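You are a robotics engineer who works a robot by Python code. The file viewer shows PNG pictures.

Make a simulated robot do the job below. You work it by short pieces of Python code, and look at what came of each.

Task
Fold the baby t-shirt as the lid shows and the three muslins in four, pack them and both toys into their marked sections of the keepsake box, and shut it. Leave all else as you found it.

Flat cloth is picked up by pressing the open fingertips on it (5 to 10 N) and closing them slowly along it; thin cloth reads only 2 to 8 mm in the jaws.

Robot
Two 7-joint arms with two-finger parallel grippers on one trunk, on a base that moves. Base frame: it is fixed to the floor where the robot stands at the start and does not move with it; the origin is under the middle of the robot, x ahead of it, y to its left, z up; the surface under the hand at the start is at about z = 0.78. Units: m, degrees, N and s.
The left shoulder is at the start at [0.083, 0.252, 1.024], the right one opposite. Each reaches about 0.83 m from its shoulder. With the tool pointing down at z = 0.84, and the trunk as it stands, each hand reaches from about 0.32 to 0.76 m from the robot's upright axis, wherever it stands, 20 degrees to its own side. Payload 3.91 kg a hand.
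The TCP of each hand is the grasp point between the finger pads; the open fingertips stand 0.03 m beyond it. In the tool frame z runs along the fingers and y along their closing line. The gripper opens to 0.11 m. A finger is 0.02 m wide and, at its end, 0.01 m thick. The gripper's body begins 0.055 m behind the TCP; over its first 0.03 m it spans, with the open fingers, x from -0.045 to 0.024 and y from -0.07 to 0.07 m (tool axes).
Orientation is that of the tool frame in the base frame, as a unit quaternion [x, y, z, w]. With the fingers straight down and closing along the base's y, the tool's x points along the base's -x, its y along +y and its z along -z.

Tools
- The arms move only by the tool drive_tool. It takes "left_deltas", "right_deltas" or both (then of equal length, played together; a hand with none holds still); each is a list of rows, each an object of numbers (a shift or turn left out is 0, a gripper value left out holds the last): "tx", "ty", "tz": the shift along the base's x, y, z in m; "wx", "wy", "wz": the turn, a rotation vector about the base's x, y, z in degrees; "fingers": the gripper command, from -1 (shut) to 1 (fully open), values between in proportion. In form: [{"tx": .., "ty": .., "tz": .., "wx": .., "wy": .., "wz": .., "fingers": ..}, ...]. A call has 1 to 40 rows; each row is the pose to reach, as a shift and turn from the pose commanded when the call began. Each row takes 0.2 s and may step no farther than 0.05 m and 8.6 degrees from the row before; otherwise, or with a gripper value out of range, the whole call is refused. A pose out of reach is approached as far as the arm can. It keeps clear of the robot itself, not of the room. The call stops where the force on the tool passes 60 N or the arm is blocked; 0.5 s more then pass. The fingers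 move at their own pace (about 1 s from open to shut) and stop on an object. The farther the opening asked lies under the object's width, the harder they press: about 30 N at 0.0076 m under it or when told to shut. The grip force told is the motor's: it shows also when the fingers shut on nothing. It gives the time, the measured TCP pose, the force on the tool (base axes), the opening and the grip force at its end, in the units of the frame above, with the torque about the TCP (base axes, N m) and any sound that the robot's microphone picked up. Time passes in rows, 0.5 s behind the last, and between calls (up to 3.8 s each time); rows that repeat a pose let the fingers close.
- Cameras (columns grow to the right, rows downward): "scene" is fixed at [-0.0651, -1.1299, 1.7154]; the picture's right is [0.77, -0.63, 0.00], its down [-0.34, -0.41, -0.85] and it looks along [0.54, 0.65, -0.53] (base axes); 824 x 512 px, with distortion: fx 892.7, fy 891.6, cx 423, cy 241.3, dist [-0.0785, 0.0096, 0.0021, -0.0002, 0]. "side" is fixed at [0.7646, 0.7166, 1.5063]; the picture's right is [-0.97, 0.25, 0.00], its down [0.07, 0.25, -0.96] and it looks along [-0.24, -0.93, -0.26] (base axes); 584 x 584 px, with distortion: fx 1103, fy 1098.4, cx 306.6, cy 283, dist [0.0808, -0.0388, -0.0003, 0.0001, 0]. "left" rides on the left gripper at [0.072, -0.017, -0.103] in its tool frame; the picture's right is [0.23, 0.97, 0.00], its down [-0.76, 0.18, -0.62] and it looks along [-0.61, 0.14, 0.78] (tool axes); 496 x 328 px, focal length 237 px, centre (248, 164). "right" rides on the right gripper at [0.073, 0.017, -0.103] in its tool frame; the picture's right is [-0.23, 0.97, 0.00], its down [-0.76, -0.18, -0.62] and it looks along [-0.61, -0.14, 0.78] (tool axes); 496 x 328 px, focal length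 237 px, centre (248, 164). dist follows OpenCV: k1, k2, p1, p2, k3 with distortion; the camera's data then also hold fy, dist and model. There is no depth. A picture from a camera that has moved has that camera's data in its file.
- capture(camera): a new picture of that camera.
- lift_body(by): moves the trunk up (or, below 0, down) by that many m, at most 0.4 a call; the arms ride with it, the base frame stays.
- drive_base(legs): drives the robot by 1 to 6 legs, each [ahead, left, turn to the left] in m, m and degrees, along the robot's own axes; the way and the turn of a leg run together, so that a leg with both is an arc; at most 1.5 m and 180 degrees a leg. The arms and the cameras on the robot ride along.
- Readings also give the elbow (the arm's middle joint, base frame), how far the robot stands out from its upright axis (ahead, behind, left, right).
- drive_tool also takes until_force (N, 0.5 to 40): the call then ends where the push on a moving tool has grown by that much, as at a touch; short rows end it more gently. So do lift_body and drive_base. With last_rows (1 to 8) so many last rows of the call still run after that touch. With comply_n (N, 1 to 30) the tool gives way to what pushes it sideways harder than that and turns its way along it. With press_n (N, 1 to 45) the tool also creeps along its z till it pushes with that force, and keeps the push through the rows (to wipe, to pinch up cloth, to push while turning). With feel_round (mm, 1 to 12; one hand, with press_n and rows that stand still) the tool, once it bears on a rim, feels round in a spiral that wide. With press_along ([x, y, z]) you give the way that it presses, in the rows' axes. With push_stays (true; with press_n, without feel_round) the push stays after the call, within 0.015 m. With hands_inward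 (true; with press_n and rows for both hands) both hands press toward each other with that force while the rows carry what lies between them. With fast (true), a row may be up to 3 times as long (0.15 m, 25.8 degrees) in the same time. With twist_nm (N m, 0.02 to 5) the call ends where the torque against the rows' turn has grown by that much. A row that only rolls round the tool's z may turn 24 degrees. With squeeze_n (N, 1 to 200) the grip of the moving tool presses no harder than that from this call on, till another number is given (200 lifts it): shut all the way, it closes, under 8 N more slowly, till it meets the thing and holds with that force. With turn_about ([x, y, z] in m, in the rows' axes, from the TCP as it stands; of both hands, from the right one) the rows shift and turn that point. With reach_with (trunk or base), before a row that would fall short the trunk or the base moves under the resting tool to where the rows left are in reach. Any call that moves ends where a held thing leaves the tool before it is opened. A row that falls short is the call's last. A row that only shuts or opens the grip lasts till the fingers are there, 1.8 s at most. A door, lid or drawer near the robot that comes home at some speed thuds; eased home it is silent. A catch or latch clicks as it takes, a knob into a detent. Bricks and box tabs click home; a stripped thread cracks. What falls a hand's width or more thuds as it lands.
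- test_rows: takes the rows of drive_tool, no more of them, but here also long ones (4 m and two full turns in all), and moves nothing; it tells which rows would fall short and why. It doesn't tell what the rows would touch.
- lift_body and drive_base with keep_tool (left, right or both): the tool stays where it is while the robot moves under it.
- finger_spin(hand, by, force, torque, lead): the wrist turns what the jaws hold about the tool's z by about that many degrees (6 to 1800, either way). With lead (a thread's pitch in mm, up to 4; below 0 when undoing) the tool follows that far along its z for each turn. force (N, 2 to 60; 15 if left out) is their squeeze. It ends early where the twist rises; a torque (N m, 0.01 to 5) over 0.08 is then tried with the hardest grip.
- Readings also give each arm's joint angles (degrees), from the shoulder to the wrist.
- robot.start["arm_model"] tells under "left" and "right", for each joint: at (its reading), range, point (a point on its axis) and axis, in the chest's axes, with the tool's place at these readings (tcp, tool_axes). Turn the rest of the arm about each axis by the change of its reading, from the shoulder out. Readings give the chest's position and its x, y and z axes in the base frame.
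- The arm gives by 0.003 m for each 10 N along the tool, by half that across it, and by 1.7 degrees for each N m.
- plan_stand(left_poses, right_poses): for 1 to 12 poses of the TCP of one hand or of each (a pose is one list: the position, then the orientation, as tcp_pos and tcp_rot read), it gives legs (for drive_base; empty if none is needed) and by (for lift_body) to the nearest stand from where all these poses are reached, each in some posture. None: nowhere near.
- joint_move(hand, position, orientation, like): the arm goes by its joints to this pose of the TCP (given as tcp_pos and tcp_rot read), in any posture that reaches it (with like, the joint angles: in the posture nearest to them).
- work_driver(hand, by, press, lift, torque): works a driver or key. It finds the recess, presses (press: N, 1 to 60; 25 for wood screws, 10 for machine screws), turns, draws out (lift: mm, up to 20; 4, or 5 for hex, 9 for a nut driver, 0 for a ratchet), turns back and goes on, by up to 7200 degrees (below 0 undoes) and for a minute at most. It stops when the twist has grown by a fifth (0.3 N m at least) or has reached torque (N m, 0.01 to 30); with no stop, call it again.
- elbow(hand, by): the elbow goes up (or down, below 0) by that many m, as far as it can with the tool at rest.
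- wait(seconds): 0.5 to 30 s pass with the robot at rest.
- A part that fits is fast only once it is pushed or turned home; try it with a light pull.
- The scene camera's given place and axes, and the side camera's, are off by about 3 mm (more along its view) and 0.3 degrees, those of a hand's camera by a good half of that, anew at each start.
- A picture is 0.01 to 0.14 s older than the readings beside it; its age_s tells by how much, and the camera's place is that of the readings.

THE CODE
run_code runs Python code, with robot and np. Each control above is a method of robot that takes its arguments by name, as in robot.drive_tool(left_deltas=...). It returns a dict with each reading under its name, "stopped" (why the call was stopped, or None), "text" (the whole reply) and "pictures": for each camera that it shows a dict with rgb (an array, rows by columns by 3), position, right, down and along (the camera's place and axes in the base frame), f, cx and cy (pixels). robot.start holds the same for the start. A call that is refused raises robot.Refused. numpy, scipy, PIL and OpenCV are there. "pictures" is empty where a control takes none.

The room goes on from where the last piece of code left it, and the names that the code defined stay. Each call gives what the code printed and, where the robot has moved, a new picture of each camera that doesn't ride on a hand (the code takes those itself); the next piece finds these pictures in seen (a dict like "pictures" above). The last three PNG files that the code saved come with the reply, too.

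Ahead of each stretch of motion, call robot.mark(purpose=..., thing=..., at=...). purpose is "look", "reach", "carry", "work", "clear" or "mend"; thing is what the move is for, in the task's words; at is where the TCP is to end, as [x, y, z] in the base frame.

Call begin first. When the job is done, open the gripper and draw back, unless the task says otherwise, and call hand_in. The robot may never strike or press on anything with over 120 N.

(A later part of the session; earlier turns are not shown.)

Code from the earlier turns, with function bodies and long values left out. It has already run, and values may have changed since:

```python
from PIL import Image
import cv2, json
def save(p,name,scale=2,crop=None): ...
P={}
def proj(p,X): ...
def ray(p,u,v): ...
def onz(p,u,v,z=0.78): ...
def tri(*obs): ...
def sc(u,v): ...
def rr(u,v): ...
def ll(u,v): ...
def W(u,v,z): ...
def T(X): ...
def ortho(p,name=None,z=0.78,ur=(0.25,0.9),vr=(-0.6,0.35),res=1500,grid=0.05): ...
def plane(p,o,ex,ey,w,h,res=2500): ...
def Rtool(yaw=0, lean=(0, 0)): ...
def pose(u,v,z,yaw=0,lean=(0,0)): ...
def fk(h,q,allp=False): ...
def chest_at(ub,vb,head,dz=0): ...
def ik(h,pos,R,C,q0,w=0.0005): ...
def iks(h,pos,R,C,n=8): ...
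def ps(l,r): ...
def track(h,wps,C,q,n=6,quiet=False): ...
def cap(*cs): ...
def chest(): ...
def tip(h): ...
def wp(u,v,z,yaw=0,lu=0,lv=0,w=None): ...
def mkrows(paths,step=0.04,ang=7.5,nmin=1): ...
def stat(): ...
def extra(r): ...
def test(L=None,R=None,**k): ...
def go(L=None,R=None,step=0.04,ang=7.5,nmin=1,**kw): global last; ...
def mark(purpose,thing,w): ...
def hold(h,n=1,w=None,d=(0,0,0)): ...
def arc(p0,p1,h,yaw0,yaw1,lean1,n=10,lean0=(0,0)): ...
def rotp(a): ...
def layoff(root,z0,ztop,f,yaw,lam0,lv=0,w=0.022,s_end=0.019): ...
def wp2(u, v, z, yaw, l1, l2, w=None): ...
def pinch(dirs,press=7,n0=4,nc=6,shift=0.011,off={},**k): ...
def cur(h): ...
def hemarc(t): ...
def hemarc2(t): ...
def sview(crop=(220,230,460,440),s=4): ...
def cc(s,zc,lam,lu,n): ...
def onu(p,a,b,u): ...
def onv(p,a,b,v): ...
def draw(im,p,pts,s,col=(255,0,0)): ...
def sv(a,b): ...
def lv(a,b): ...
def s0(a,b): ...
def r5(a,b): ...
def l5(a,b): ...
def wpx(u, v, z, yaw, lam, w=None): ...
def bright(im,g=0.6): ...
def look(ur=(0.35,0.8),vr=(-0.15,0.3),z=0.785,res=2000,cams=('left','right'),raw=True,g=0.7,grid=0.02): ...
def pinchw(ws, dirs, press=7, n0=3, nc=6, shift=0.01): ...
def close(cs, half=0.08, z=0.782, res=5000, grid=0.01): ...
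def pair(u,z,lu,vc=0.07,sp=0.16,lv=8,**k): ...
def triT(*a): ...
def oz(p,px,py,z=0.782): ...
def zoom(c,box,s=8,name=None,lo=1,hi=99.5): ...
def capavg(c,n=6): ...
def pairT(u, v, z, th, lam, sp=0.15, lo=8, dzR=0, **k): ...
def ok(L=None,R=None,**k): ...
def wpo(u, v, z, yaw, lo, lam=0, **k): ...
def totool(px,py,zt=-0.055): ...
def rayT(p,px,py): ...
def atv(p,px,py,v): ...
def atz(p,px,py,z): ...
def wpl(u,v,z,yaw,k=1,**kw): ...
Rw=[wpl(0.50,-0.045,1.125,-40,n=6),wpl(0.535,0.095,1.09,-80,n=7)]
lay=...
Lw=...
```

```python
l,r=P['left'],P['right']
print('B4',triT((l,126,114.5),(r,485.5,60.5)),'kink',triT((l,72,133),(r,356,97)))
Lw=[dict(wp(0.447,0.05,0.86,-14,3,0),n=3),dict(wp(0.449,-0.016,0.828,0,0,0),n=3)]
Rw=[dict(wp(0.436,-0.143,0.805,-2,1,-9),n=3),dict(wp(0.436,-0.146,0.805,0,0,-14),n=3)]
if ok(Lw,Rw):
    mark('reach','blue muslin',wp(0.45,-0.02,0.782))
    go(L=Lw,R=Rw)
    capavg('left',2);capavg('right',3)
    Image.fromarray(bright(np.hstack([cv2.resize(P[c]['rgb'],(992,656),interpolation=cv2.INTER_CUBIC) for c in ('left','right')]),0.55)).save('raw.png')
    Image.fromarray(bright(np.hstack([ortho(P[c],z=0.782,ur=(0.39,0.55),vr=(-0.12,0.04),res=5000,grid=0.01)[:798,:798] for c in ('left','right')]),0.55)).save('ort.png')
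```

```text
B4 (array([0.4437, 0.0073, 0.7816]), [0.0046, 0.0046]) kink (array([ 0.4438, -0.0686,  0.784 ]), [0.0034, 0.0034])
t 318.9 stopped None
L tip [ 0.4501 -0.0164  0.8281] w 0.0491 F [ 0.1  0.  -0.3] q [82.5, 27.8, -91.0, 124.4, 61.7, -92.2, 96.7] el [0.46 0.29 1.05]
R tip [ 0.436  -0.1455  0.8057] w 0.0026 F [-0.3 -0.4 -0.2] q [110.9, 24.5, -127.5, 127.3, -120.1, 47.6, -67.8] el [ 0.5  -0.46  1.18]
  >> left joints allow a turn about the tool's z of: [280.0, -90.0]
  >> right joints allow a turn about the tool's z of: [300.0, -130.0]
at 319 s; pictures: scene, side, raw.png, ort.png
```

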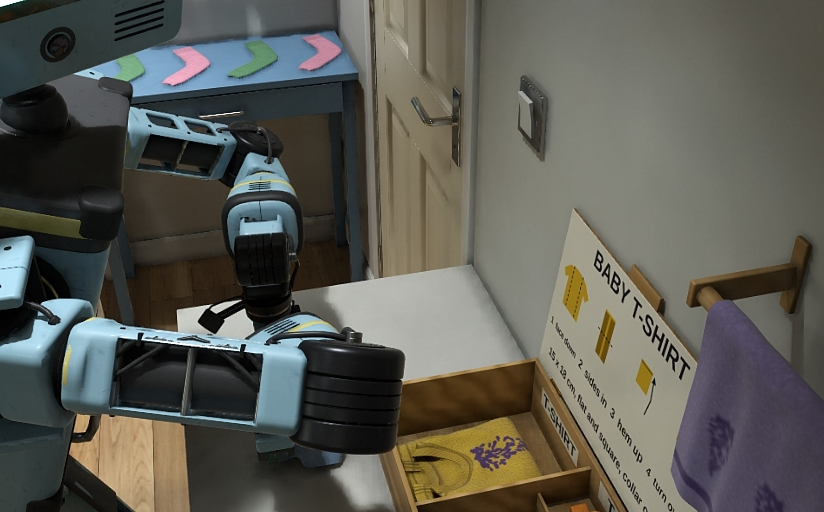

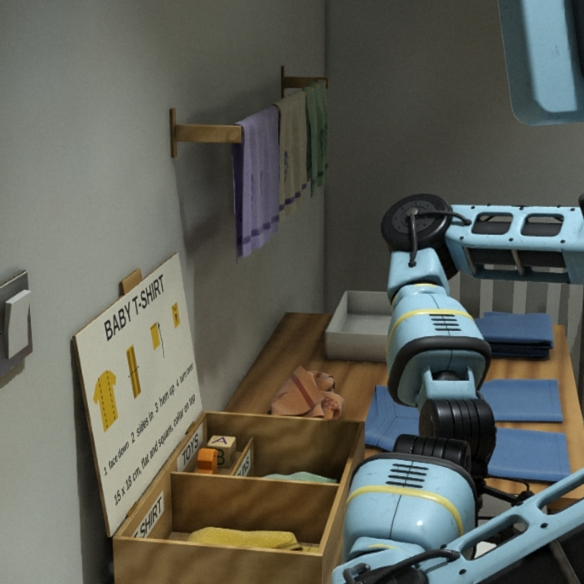

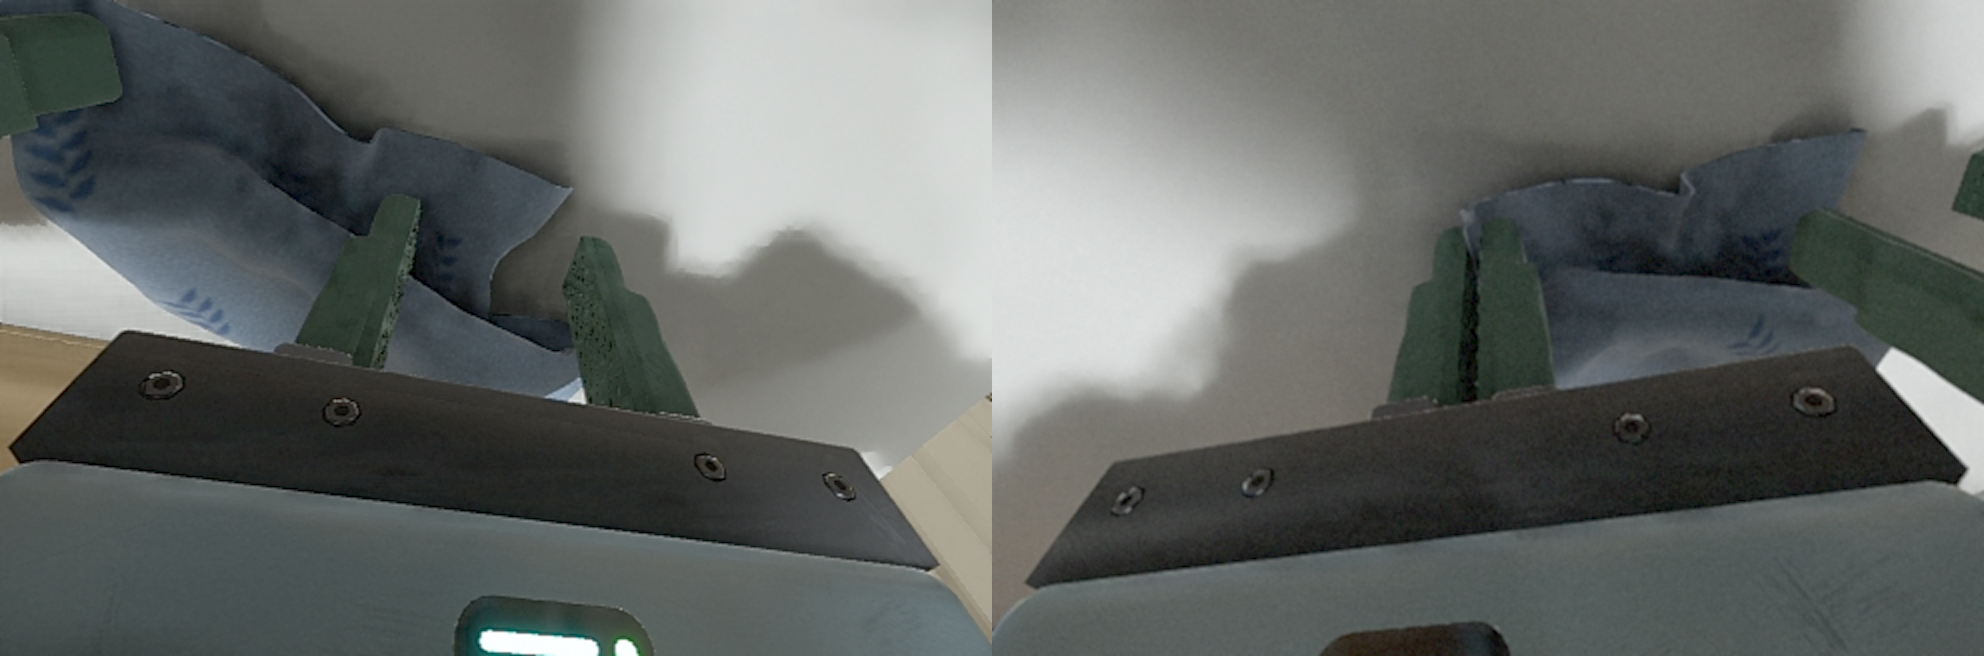

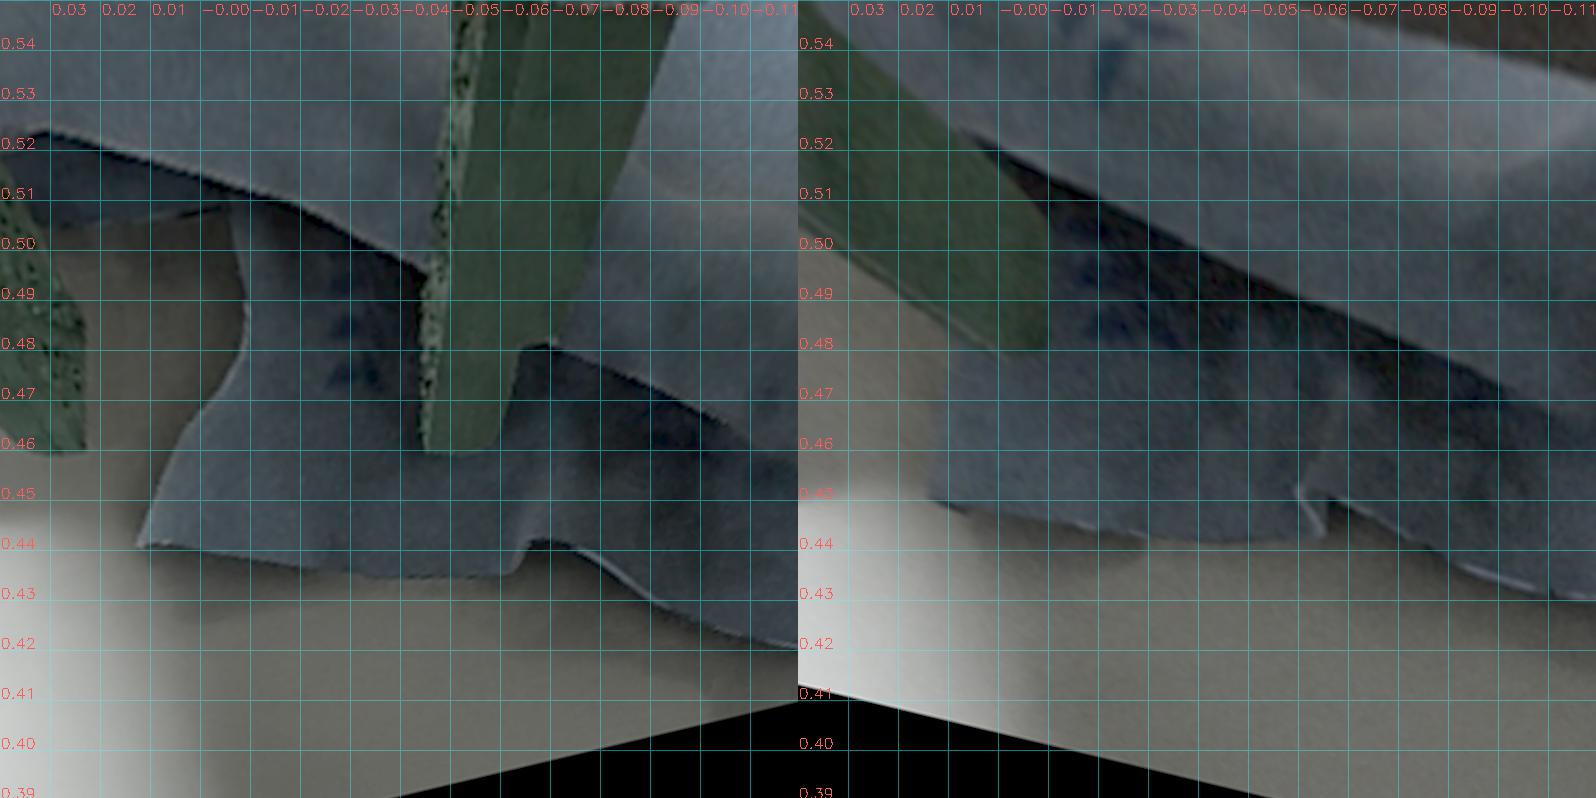

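```python
w2=wp(0.4495,-0.0225,0.7815,-4,w=0.05)
if ok(L=[w2]):
    go(L=[dict(wp(0.4495,-0.0215,0.796,-4,w=0.05),n=2),dict(w2,n=2)])
    pinchw({'L':w2},{'L':(-0.07,-0.997)},press=7,n0=3,nc=8,shift=0.003)
    capavg('left',1);capavg('right',2)
    Image.fromarray(bright(np.hstack([cv2.resize(P[c]['rgb'],(992,656),interpolation=cv2.INTER_CUBIC) for c in ('left','right')]),0.55)).save('raw.png')
```

```text
t 320.1 stopped None
L tip [ 0.4492 -0.0215  0.7809] w 0.0493 F [0.2 1.3 4.4] q [78.9, 26.6, -94.7, 119.3, 56.2, -87.8, 90.7] el [0.45 0.29 1.03]
R tip [ 0.4359 -0.1452  0.8058] w 0.0026 F [ 0.1 -0.4 -0.4] q [111.0, 24.4, -127.5, 127.3, -120.1, 47.6, -67.8] el [ 0.5  -0.46  1.18]
  >> left joints allow a turn about the tool's z of: [290.0, -110.0]
t 333.1 stopped None
L tip [ 0.4497 -0.0261  0.7799] w 0.0031 F [-0.5  0.3  7.5] q [78.6, 25.8, -94.1, 118.5, 56.7, -88.2, 90.3] el [0.45 0.28 1.03]
R tip [ 0.4356 -0.1454  0.8056] w 0.0026 F [ 0.   0.  -0.4] q [110.9, 24.4, -127.5, 127.3, -120.2, 47.6, -67.7] el [ 0.5  -0.46  1.18]
  >> left_mean force: [-0.27, 0.41, 7.56]
  >> right_mean force: [0.0, -0.09, -0.34]
  >> left joints allow a turn about the tool's z of: [290.0, -110.0]
at 333 s; pictures: scene, side, raw.png
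```

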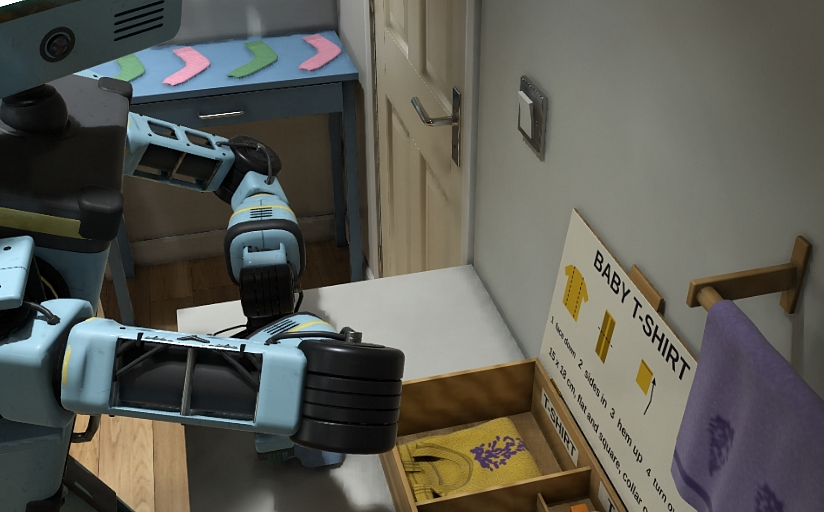

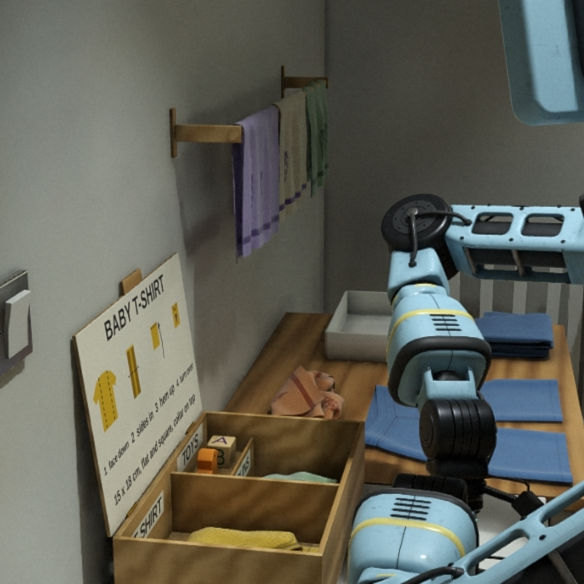

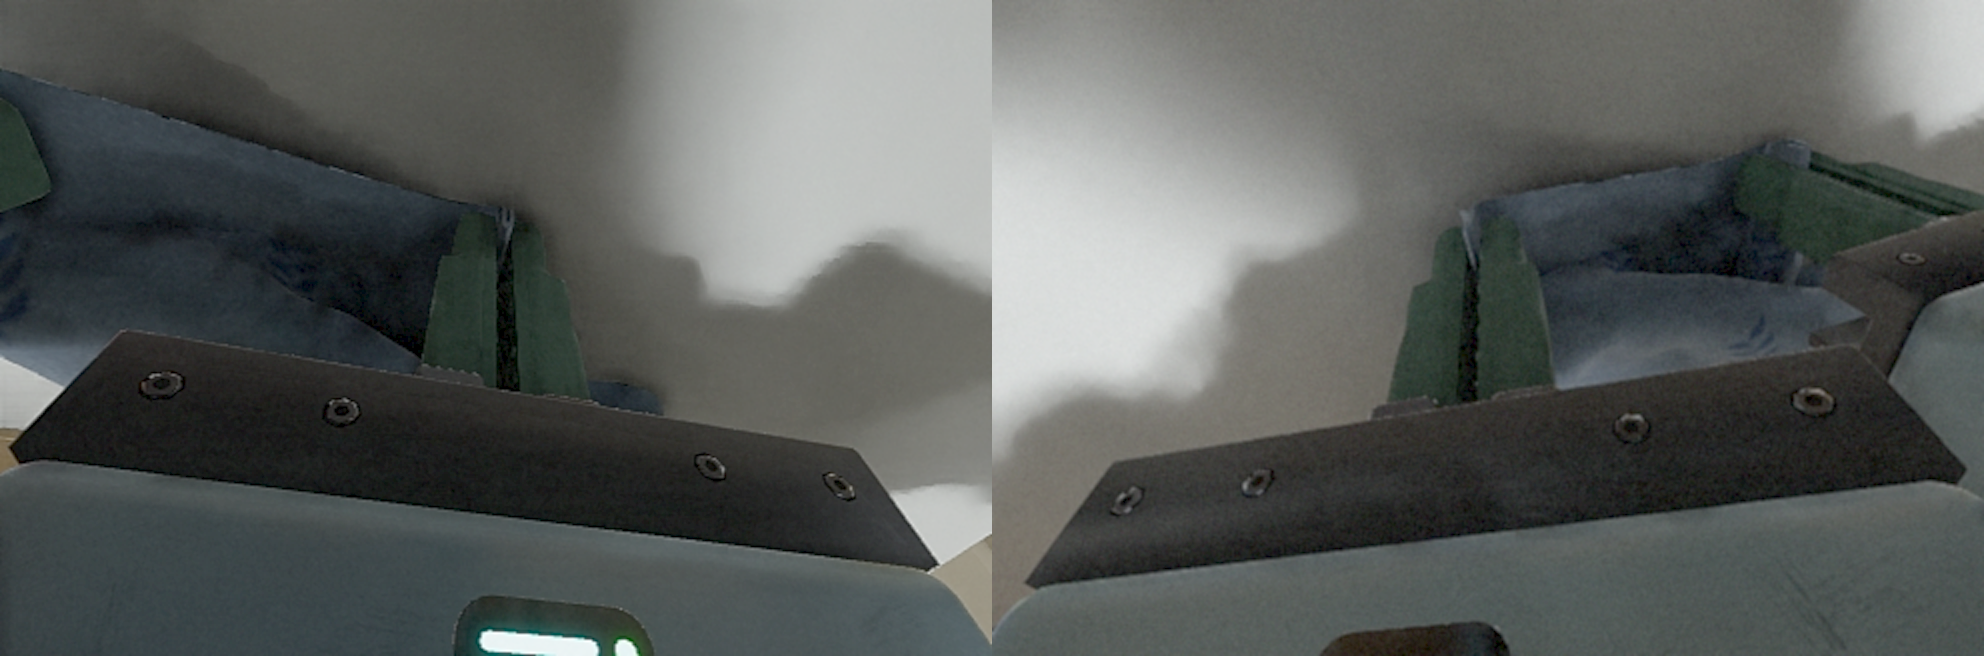

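```python
SP=0.128
path=[pairT(0.447,-0.07,0.84,84,4,sp=SP,lo=9),pairT(0.44,0.0,0.96,88,15,sp=SP,lo=10),pairT(0.39,0.075,1.065,90,25,sp=SP,lo=10)]
Lw=[a for a,b in path];Rw=[b for a,b in path]
if ok(Lw,Rw):
    mark('carry','blue muslin',Lw[-1])
    go(L=Lw,R=Rw,step=0.035)
    cap('left','right','scene')
    Image.fromarray(bright(np.hstack([cv2.resize(P[c]['rgb'],(992,656),interpolation=cv2.INTER_CUBIC) for c in ('left','right')]))).save('raw.png')
    sview((100,150,480,480),3)
```

```text
t 335.5 stopped None
L tip [0.3816 0.1393 1.0662] w 0.0029 F [ 0.  -2.6 -0.7] q [99.0, 63.0, -62.3, 136.1, 126.3, -101.8, 80.3] el [0.36 0.45 1.17]
R tip [0.3891 0.0116 1.0654] w 0.0026 F [-0.5  1.4  1.2] q [125.6, 4.1, -92.5, 105.2, -51.7, 71.1, -85.5] el [ 0.51 -0.33  1.28]
  >> left joints allow a turn about the tool's z of: [260.0, -100.0]
  >> right joints allow a turn about the tool's z of: [210.0, -100.0]
at 337 s; pictures: scene, side, raw.png, s.png
```

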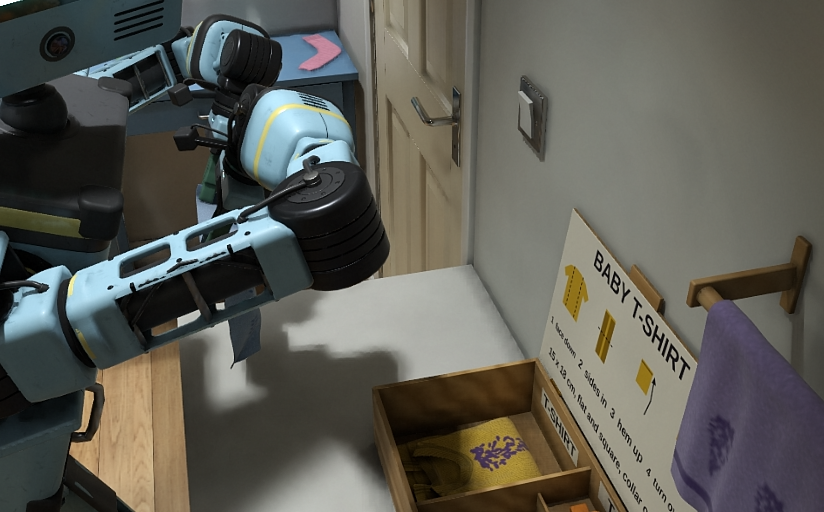

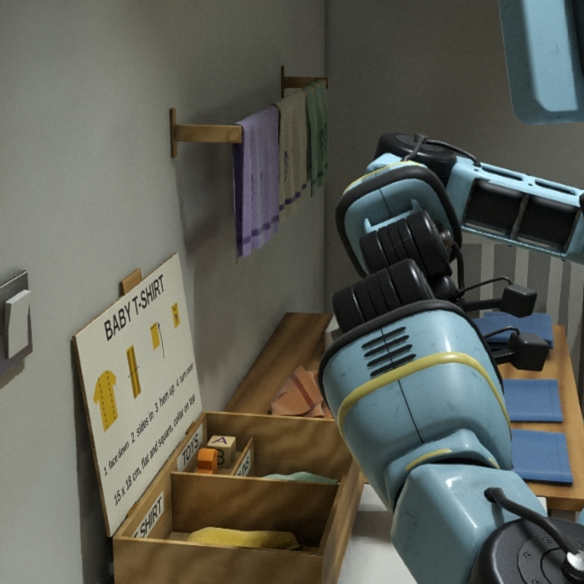

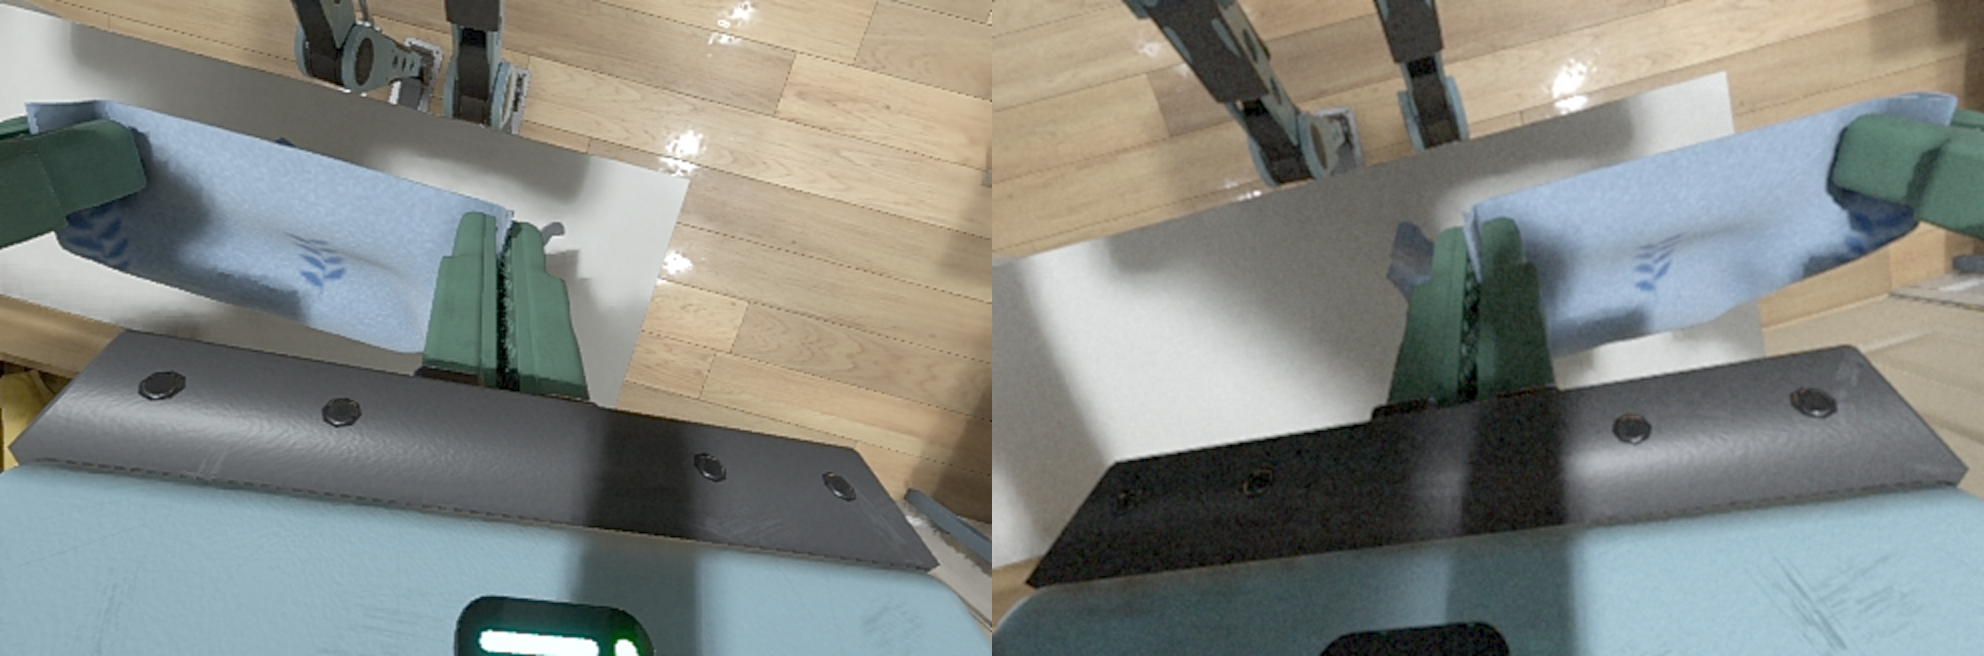

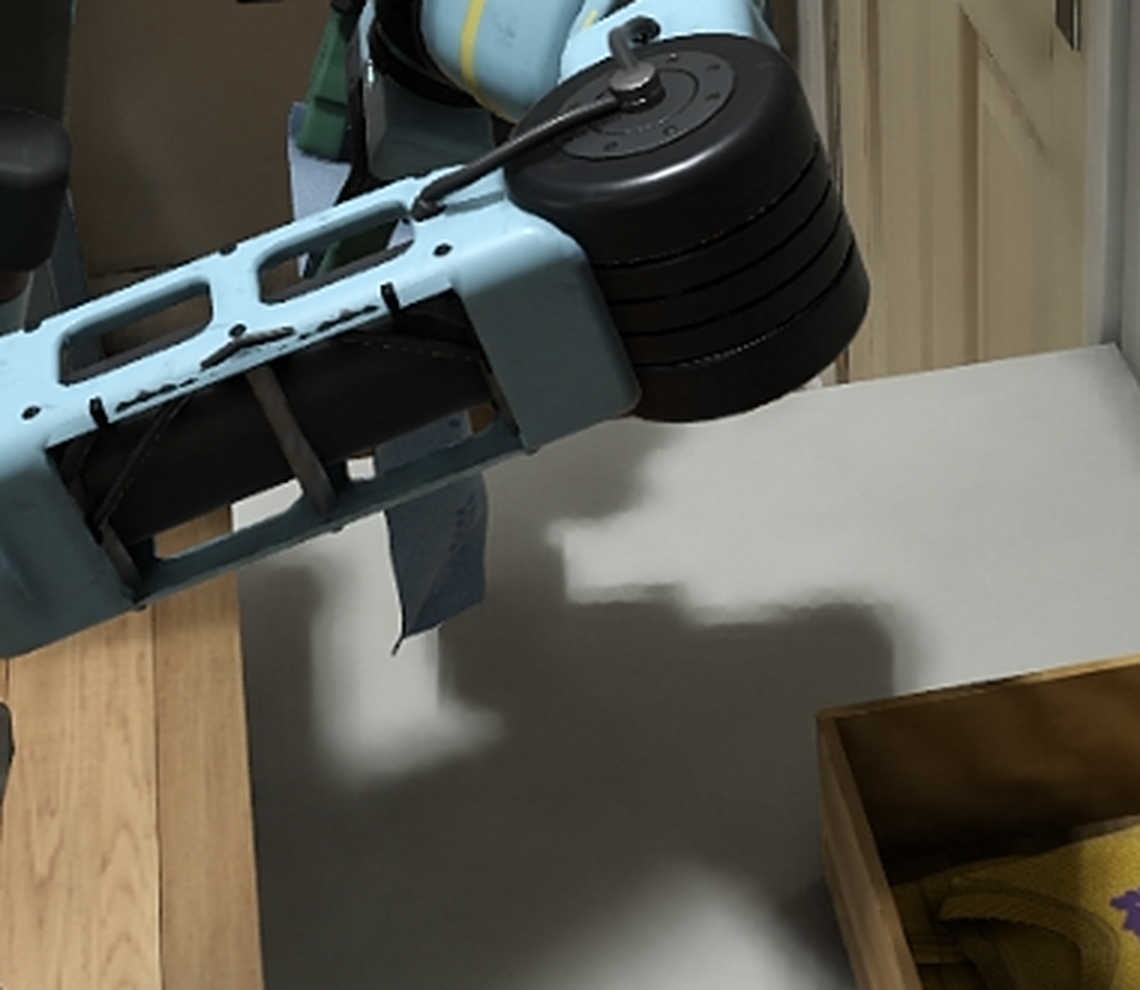

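```python
SP=0.127;k=dict(sp=SP,lo=10)
path=[pairT(0.385,0.075,1.035,90,25,n=2,**k),pairT(0.435,0.075,1.005,90,22,n=3,**k),pairT(0.49,0.075,0.97,90,18,n=3,**k),pairT(0.545,0.075,0.93,90,14,n=3,**k),pairT(0.585,0.075,0.895,90,10,n=3,**k)]
Lw=[a for a,b in path];Rw=[b for a,b in path]
if ok(Lw,Rw):
    mark('work','blue muslin',Lw[-1])
    go(L=Lw,R=Rw)
    look(ur=(0.42,0.74),vr=(-0.12,0.26),z=0.782,res=2400,cams=('left','right'))
    sview((200,200,500,460),4)
```

```text
t 341.9 stopped None
L tip [0.5773 0.138  0.894 ] w 0.0029 F [-0.4 -2.2 -0.2] q [86.2, 49.7, -73.3, 104.0, 89.1, -90.4, 52.2] el [0.41 0.4  1.11]
R tip [0.5865 0.0106 0.8935] w 0.0026 F [-0.2  1.2  0.6] q [111.2, -1.5, -107.5, 73.8, -70.4, 67.3, -110.4] el [ 0.52 -0.3   1.19]
  >> left joints allow a turn about the tool's z of: [220.0, -120.0]
  >> right joints allow a turn about the tool's z of: [220.0, -60.0]
at 342 s; pictures: scene, side, raw.png, ort.png, s.png
```

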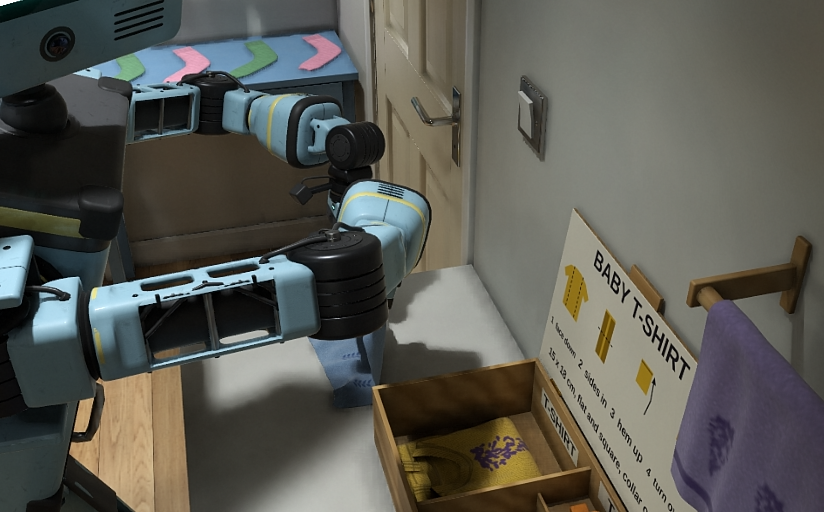

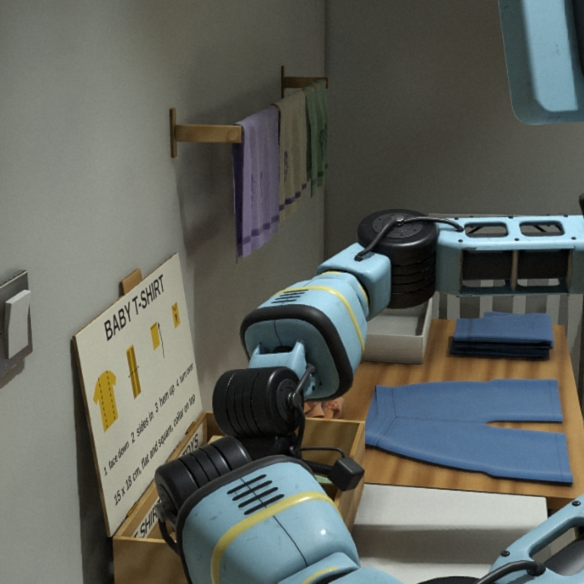

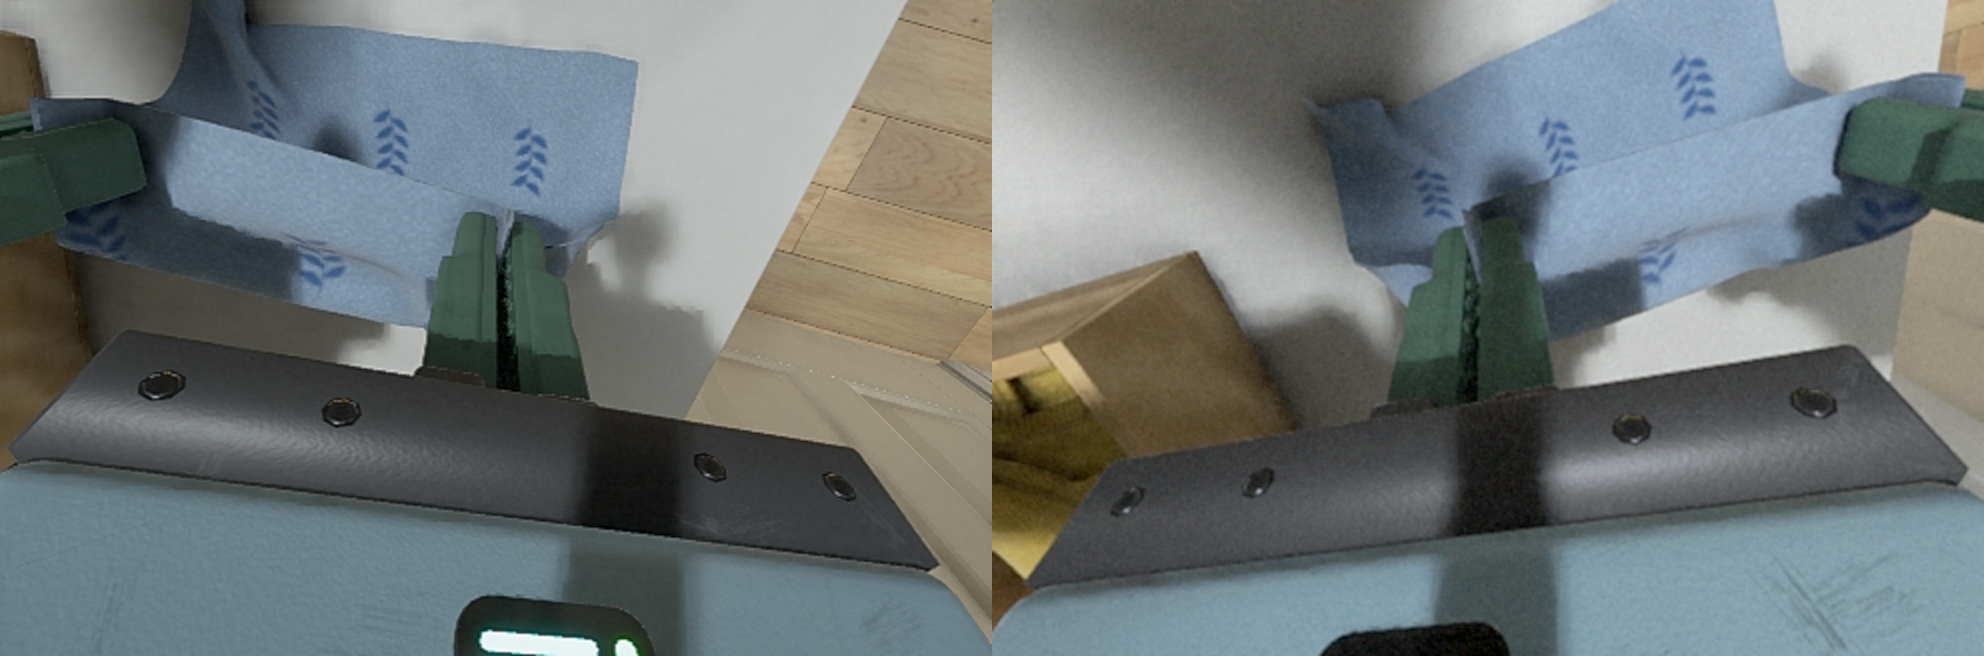

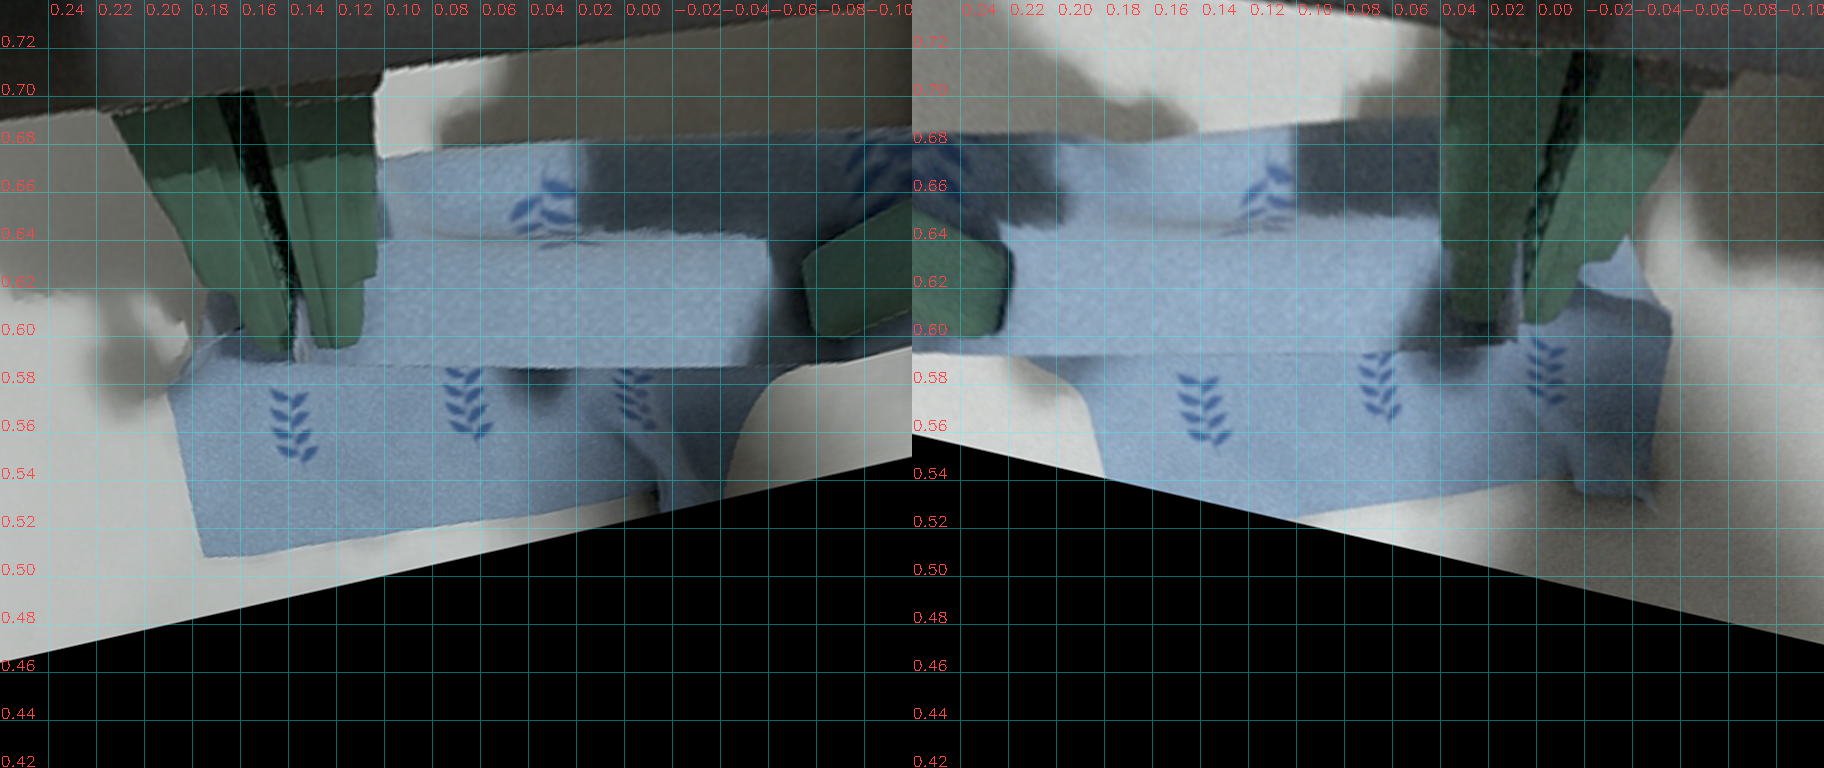

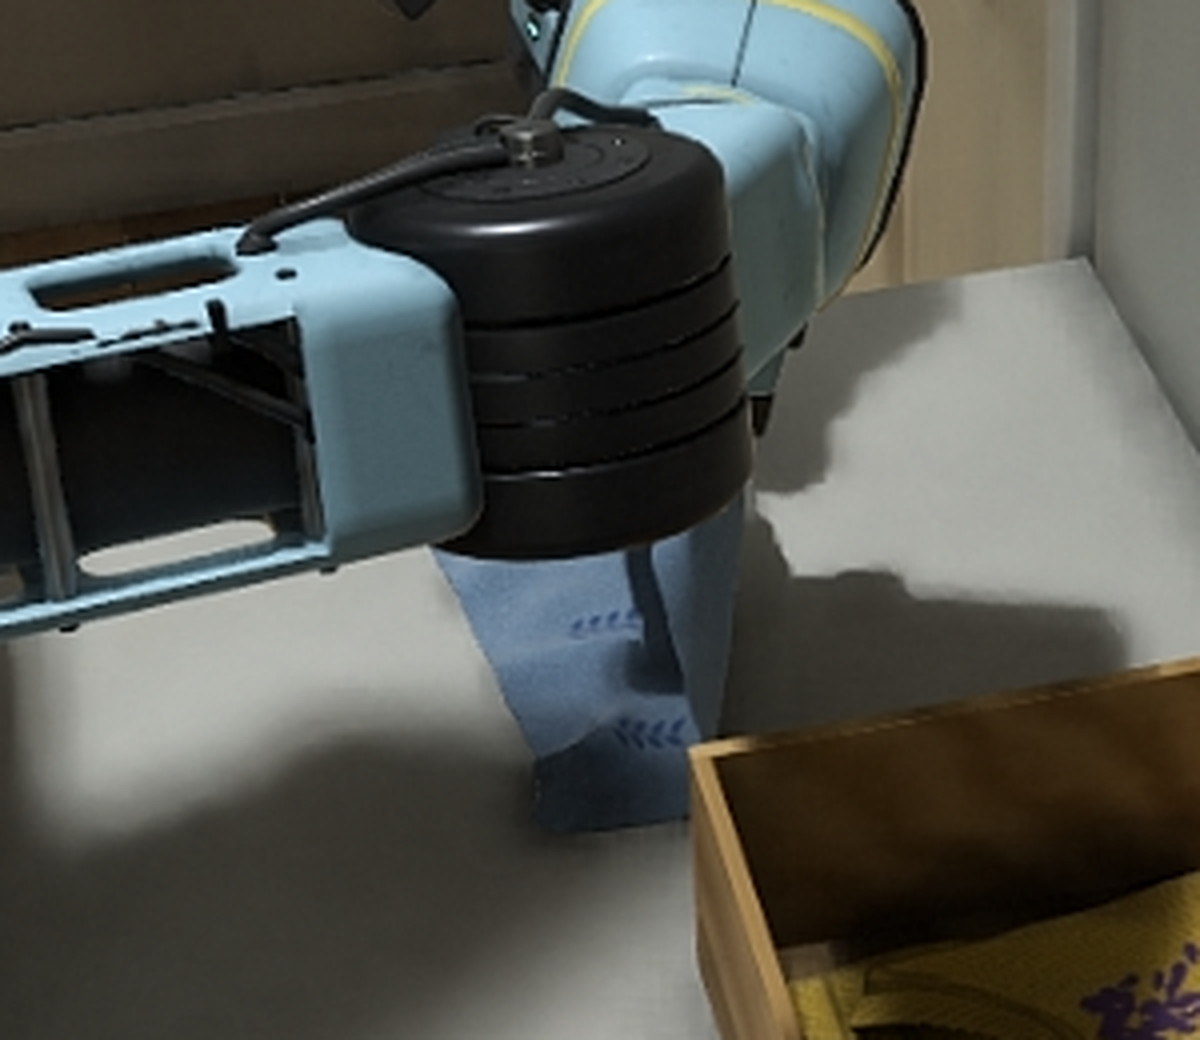

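```python
Lw=[wpo(0.560,0.130,0.855,4,8,6,n=3),wpo(0.531,0.1205,0.808,7.7,5,0,n=4)]
Rw=[wpo(0.577,0.004,0.855,4,-8,6,n=3),wpo(0.557,-0.004,0.808,7.7,-5,0,n=4)]
if ok(Lw,Rw):
    mark('work','blue muslin',Lw[-1])
    go(L=Lw,R=Rw)
    look(ur=(0.44,0.68),vr=(-0.10,0.22),z=0.782,res=3000,cams=('left','right'))
```

```text
t 344.0 stopped None
L tip [0.5308 0.1212 0.8081] w 0.0029 F [ 0.  -0.5 -0.2] q [76.9, 51.7, -81.0, 118.0, 64.9, -79.4, 73.6] el [0.38 0.41 1.07]
R tip [ 0.556  -0.0037  0.8086] w 0.0026 F [-0.   0.3  0.1] q [109.6, -4.0, -119.0, 83.6, -86.5, 56.2, -101.3] el [ 0.51 -0.29  1.18]
  >> left joints allow a turn about the tool's z of: [250.0, -100.0]
  >> right joints allow a turn about the tool's z of: [280.0, -70.0]
at 344 s; pictures: scene, side, raw.png, ort.png
```

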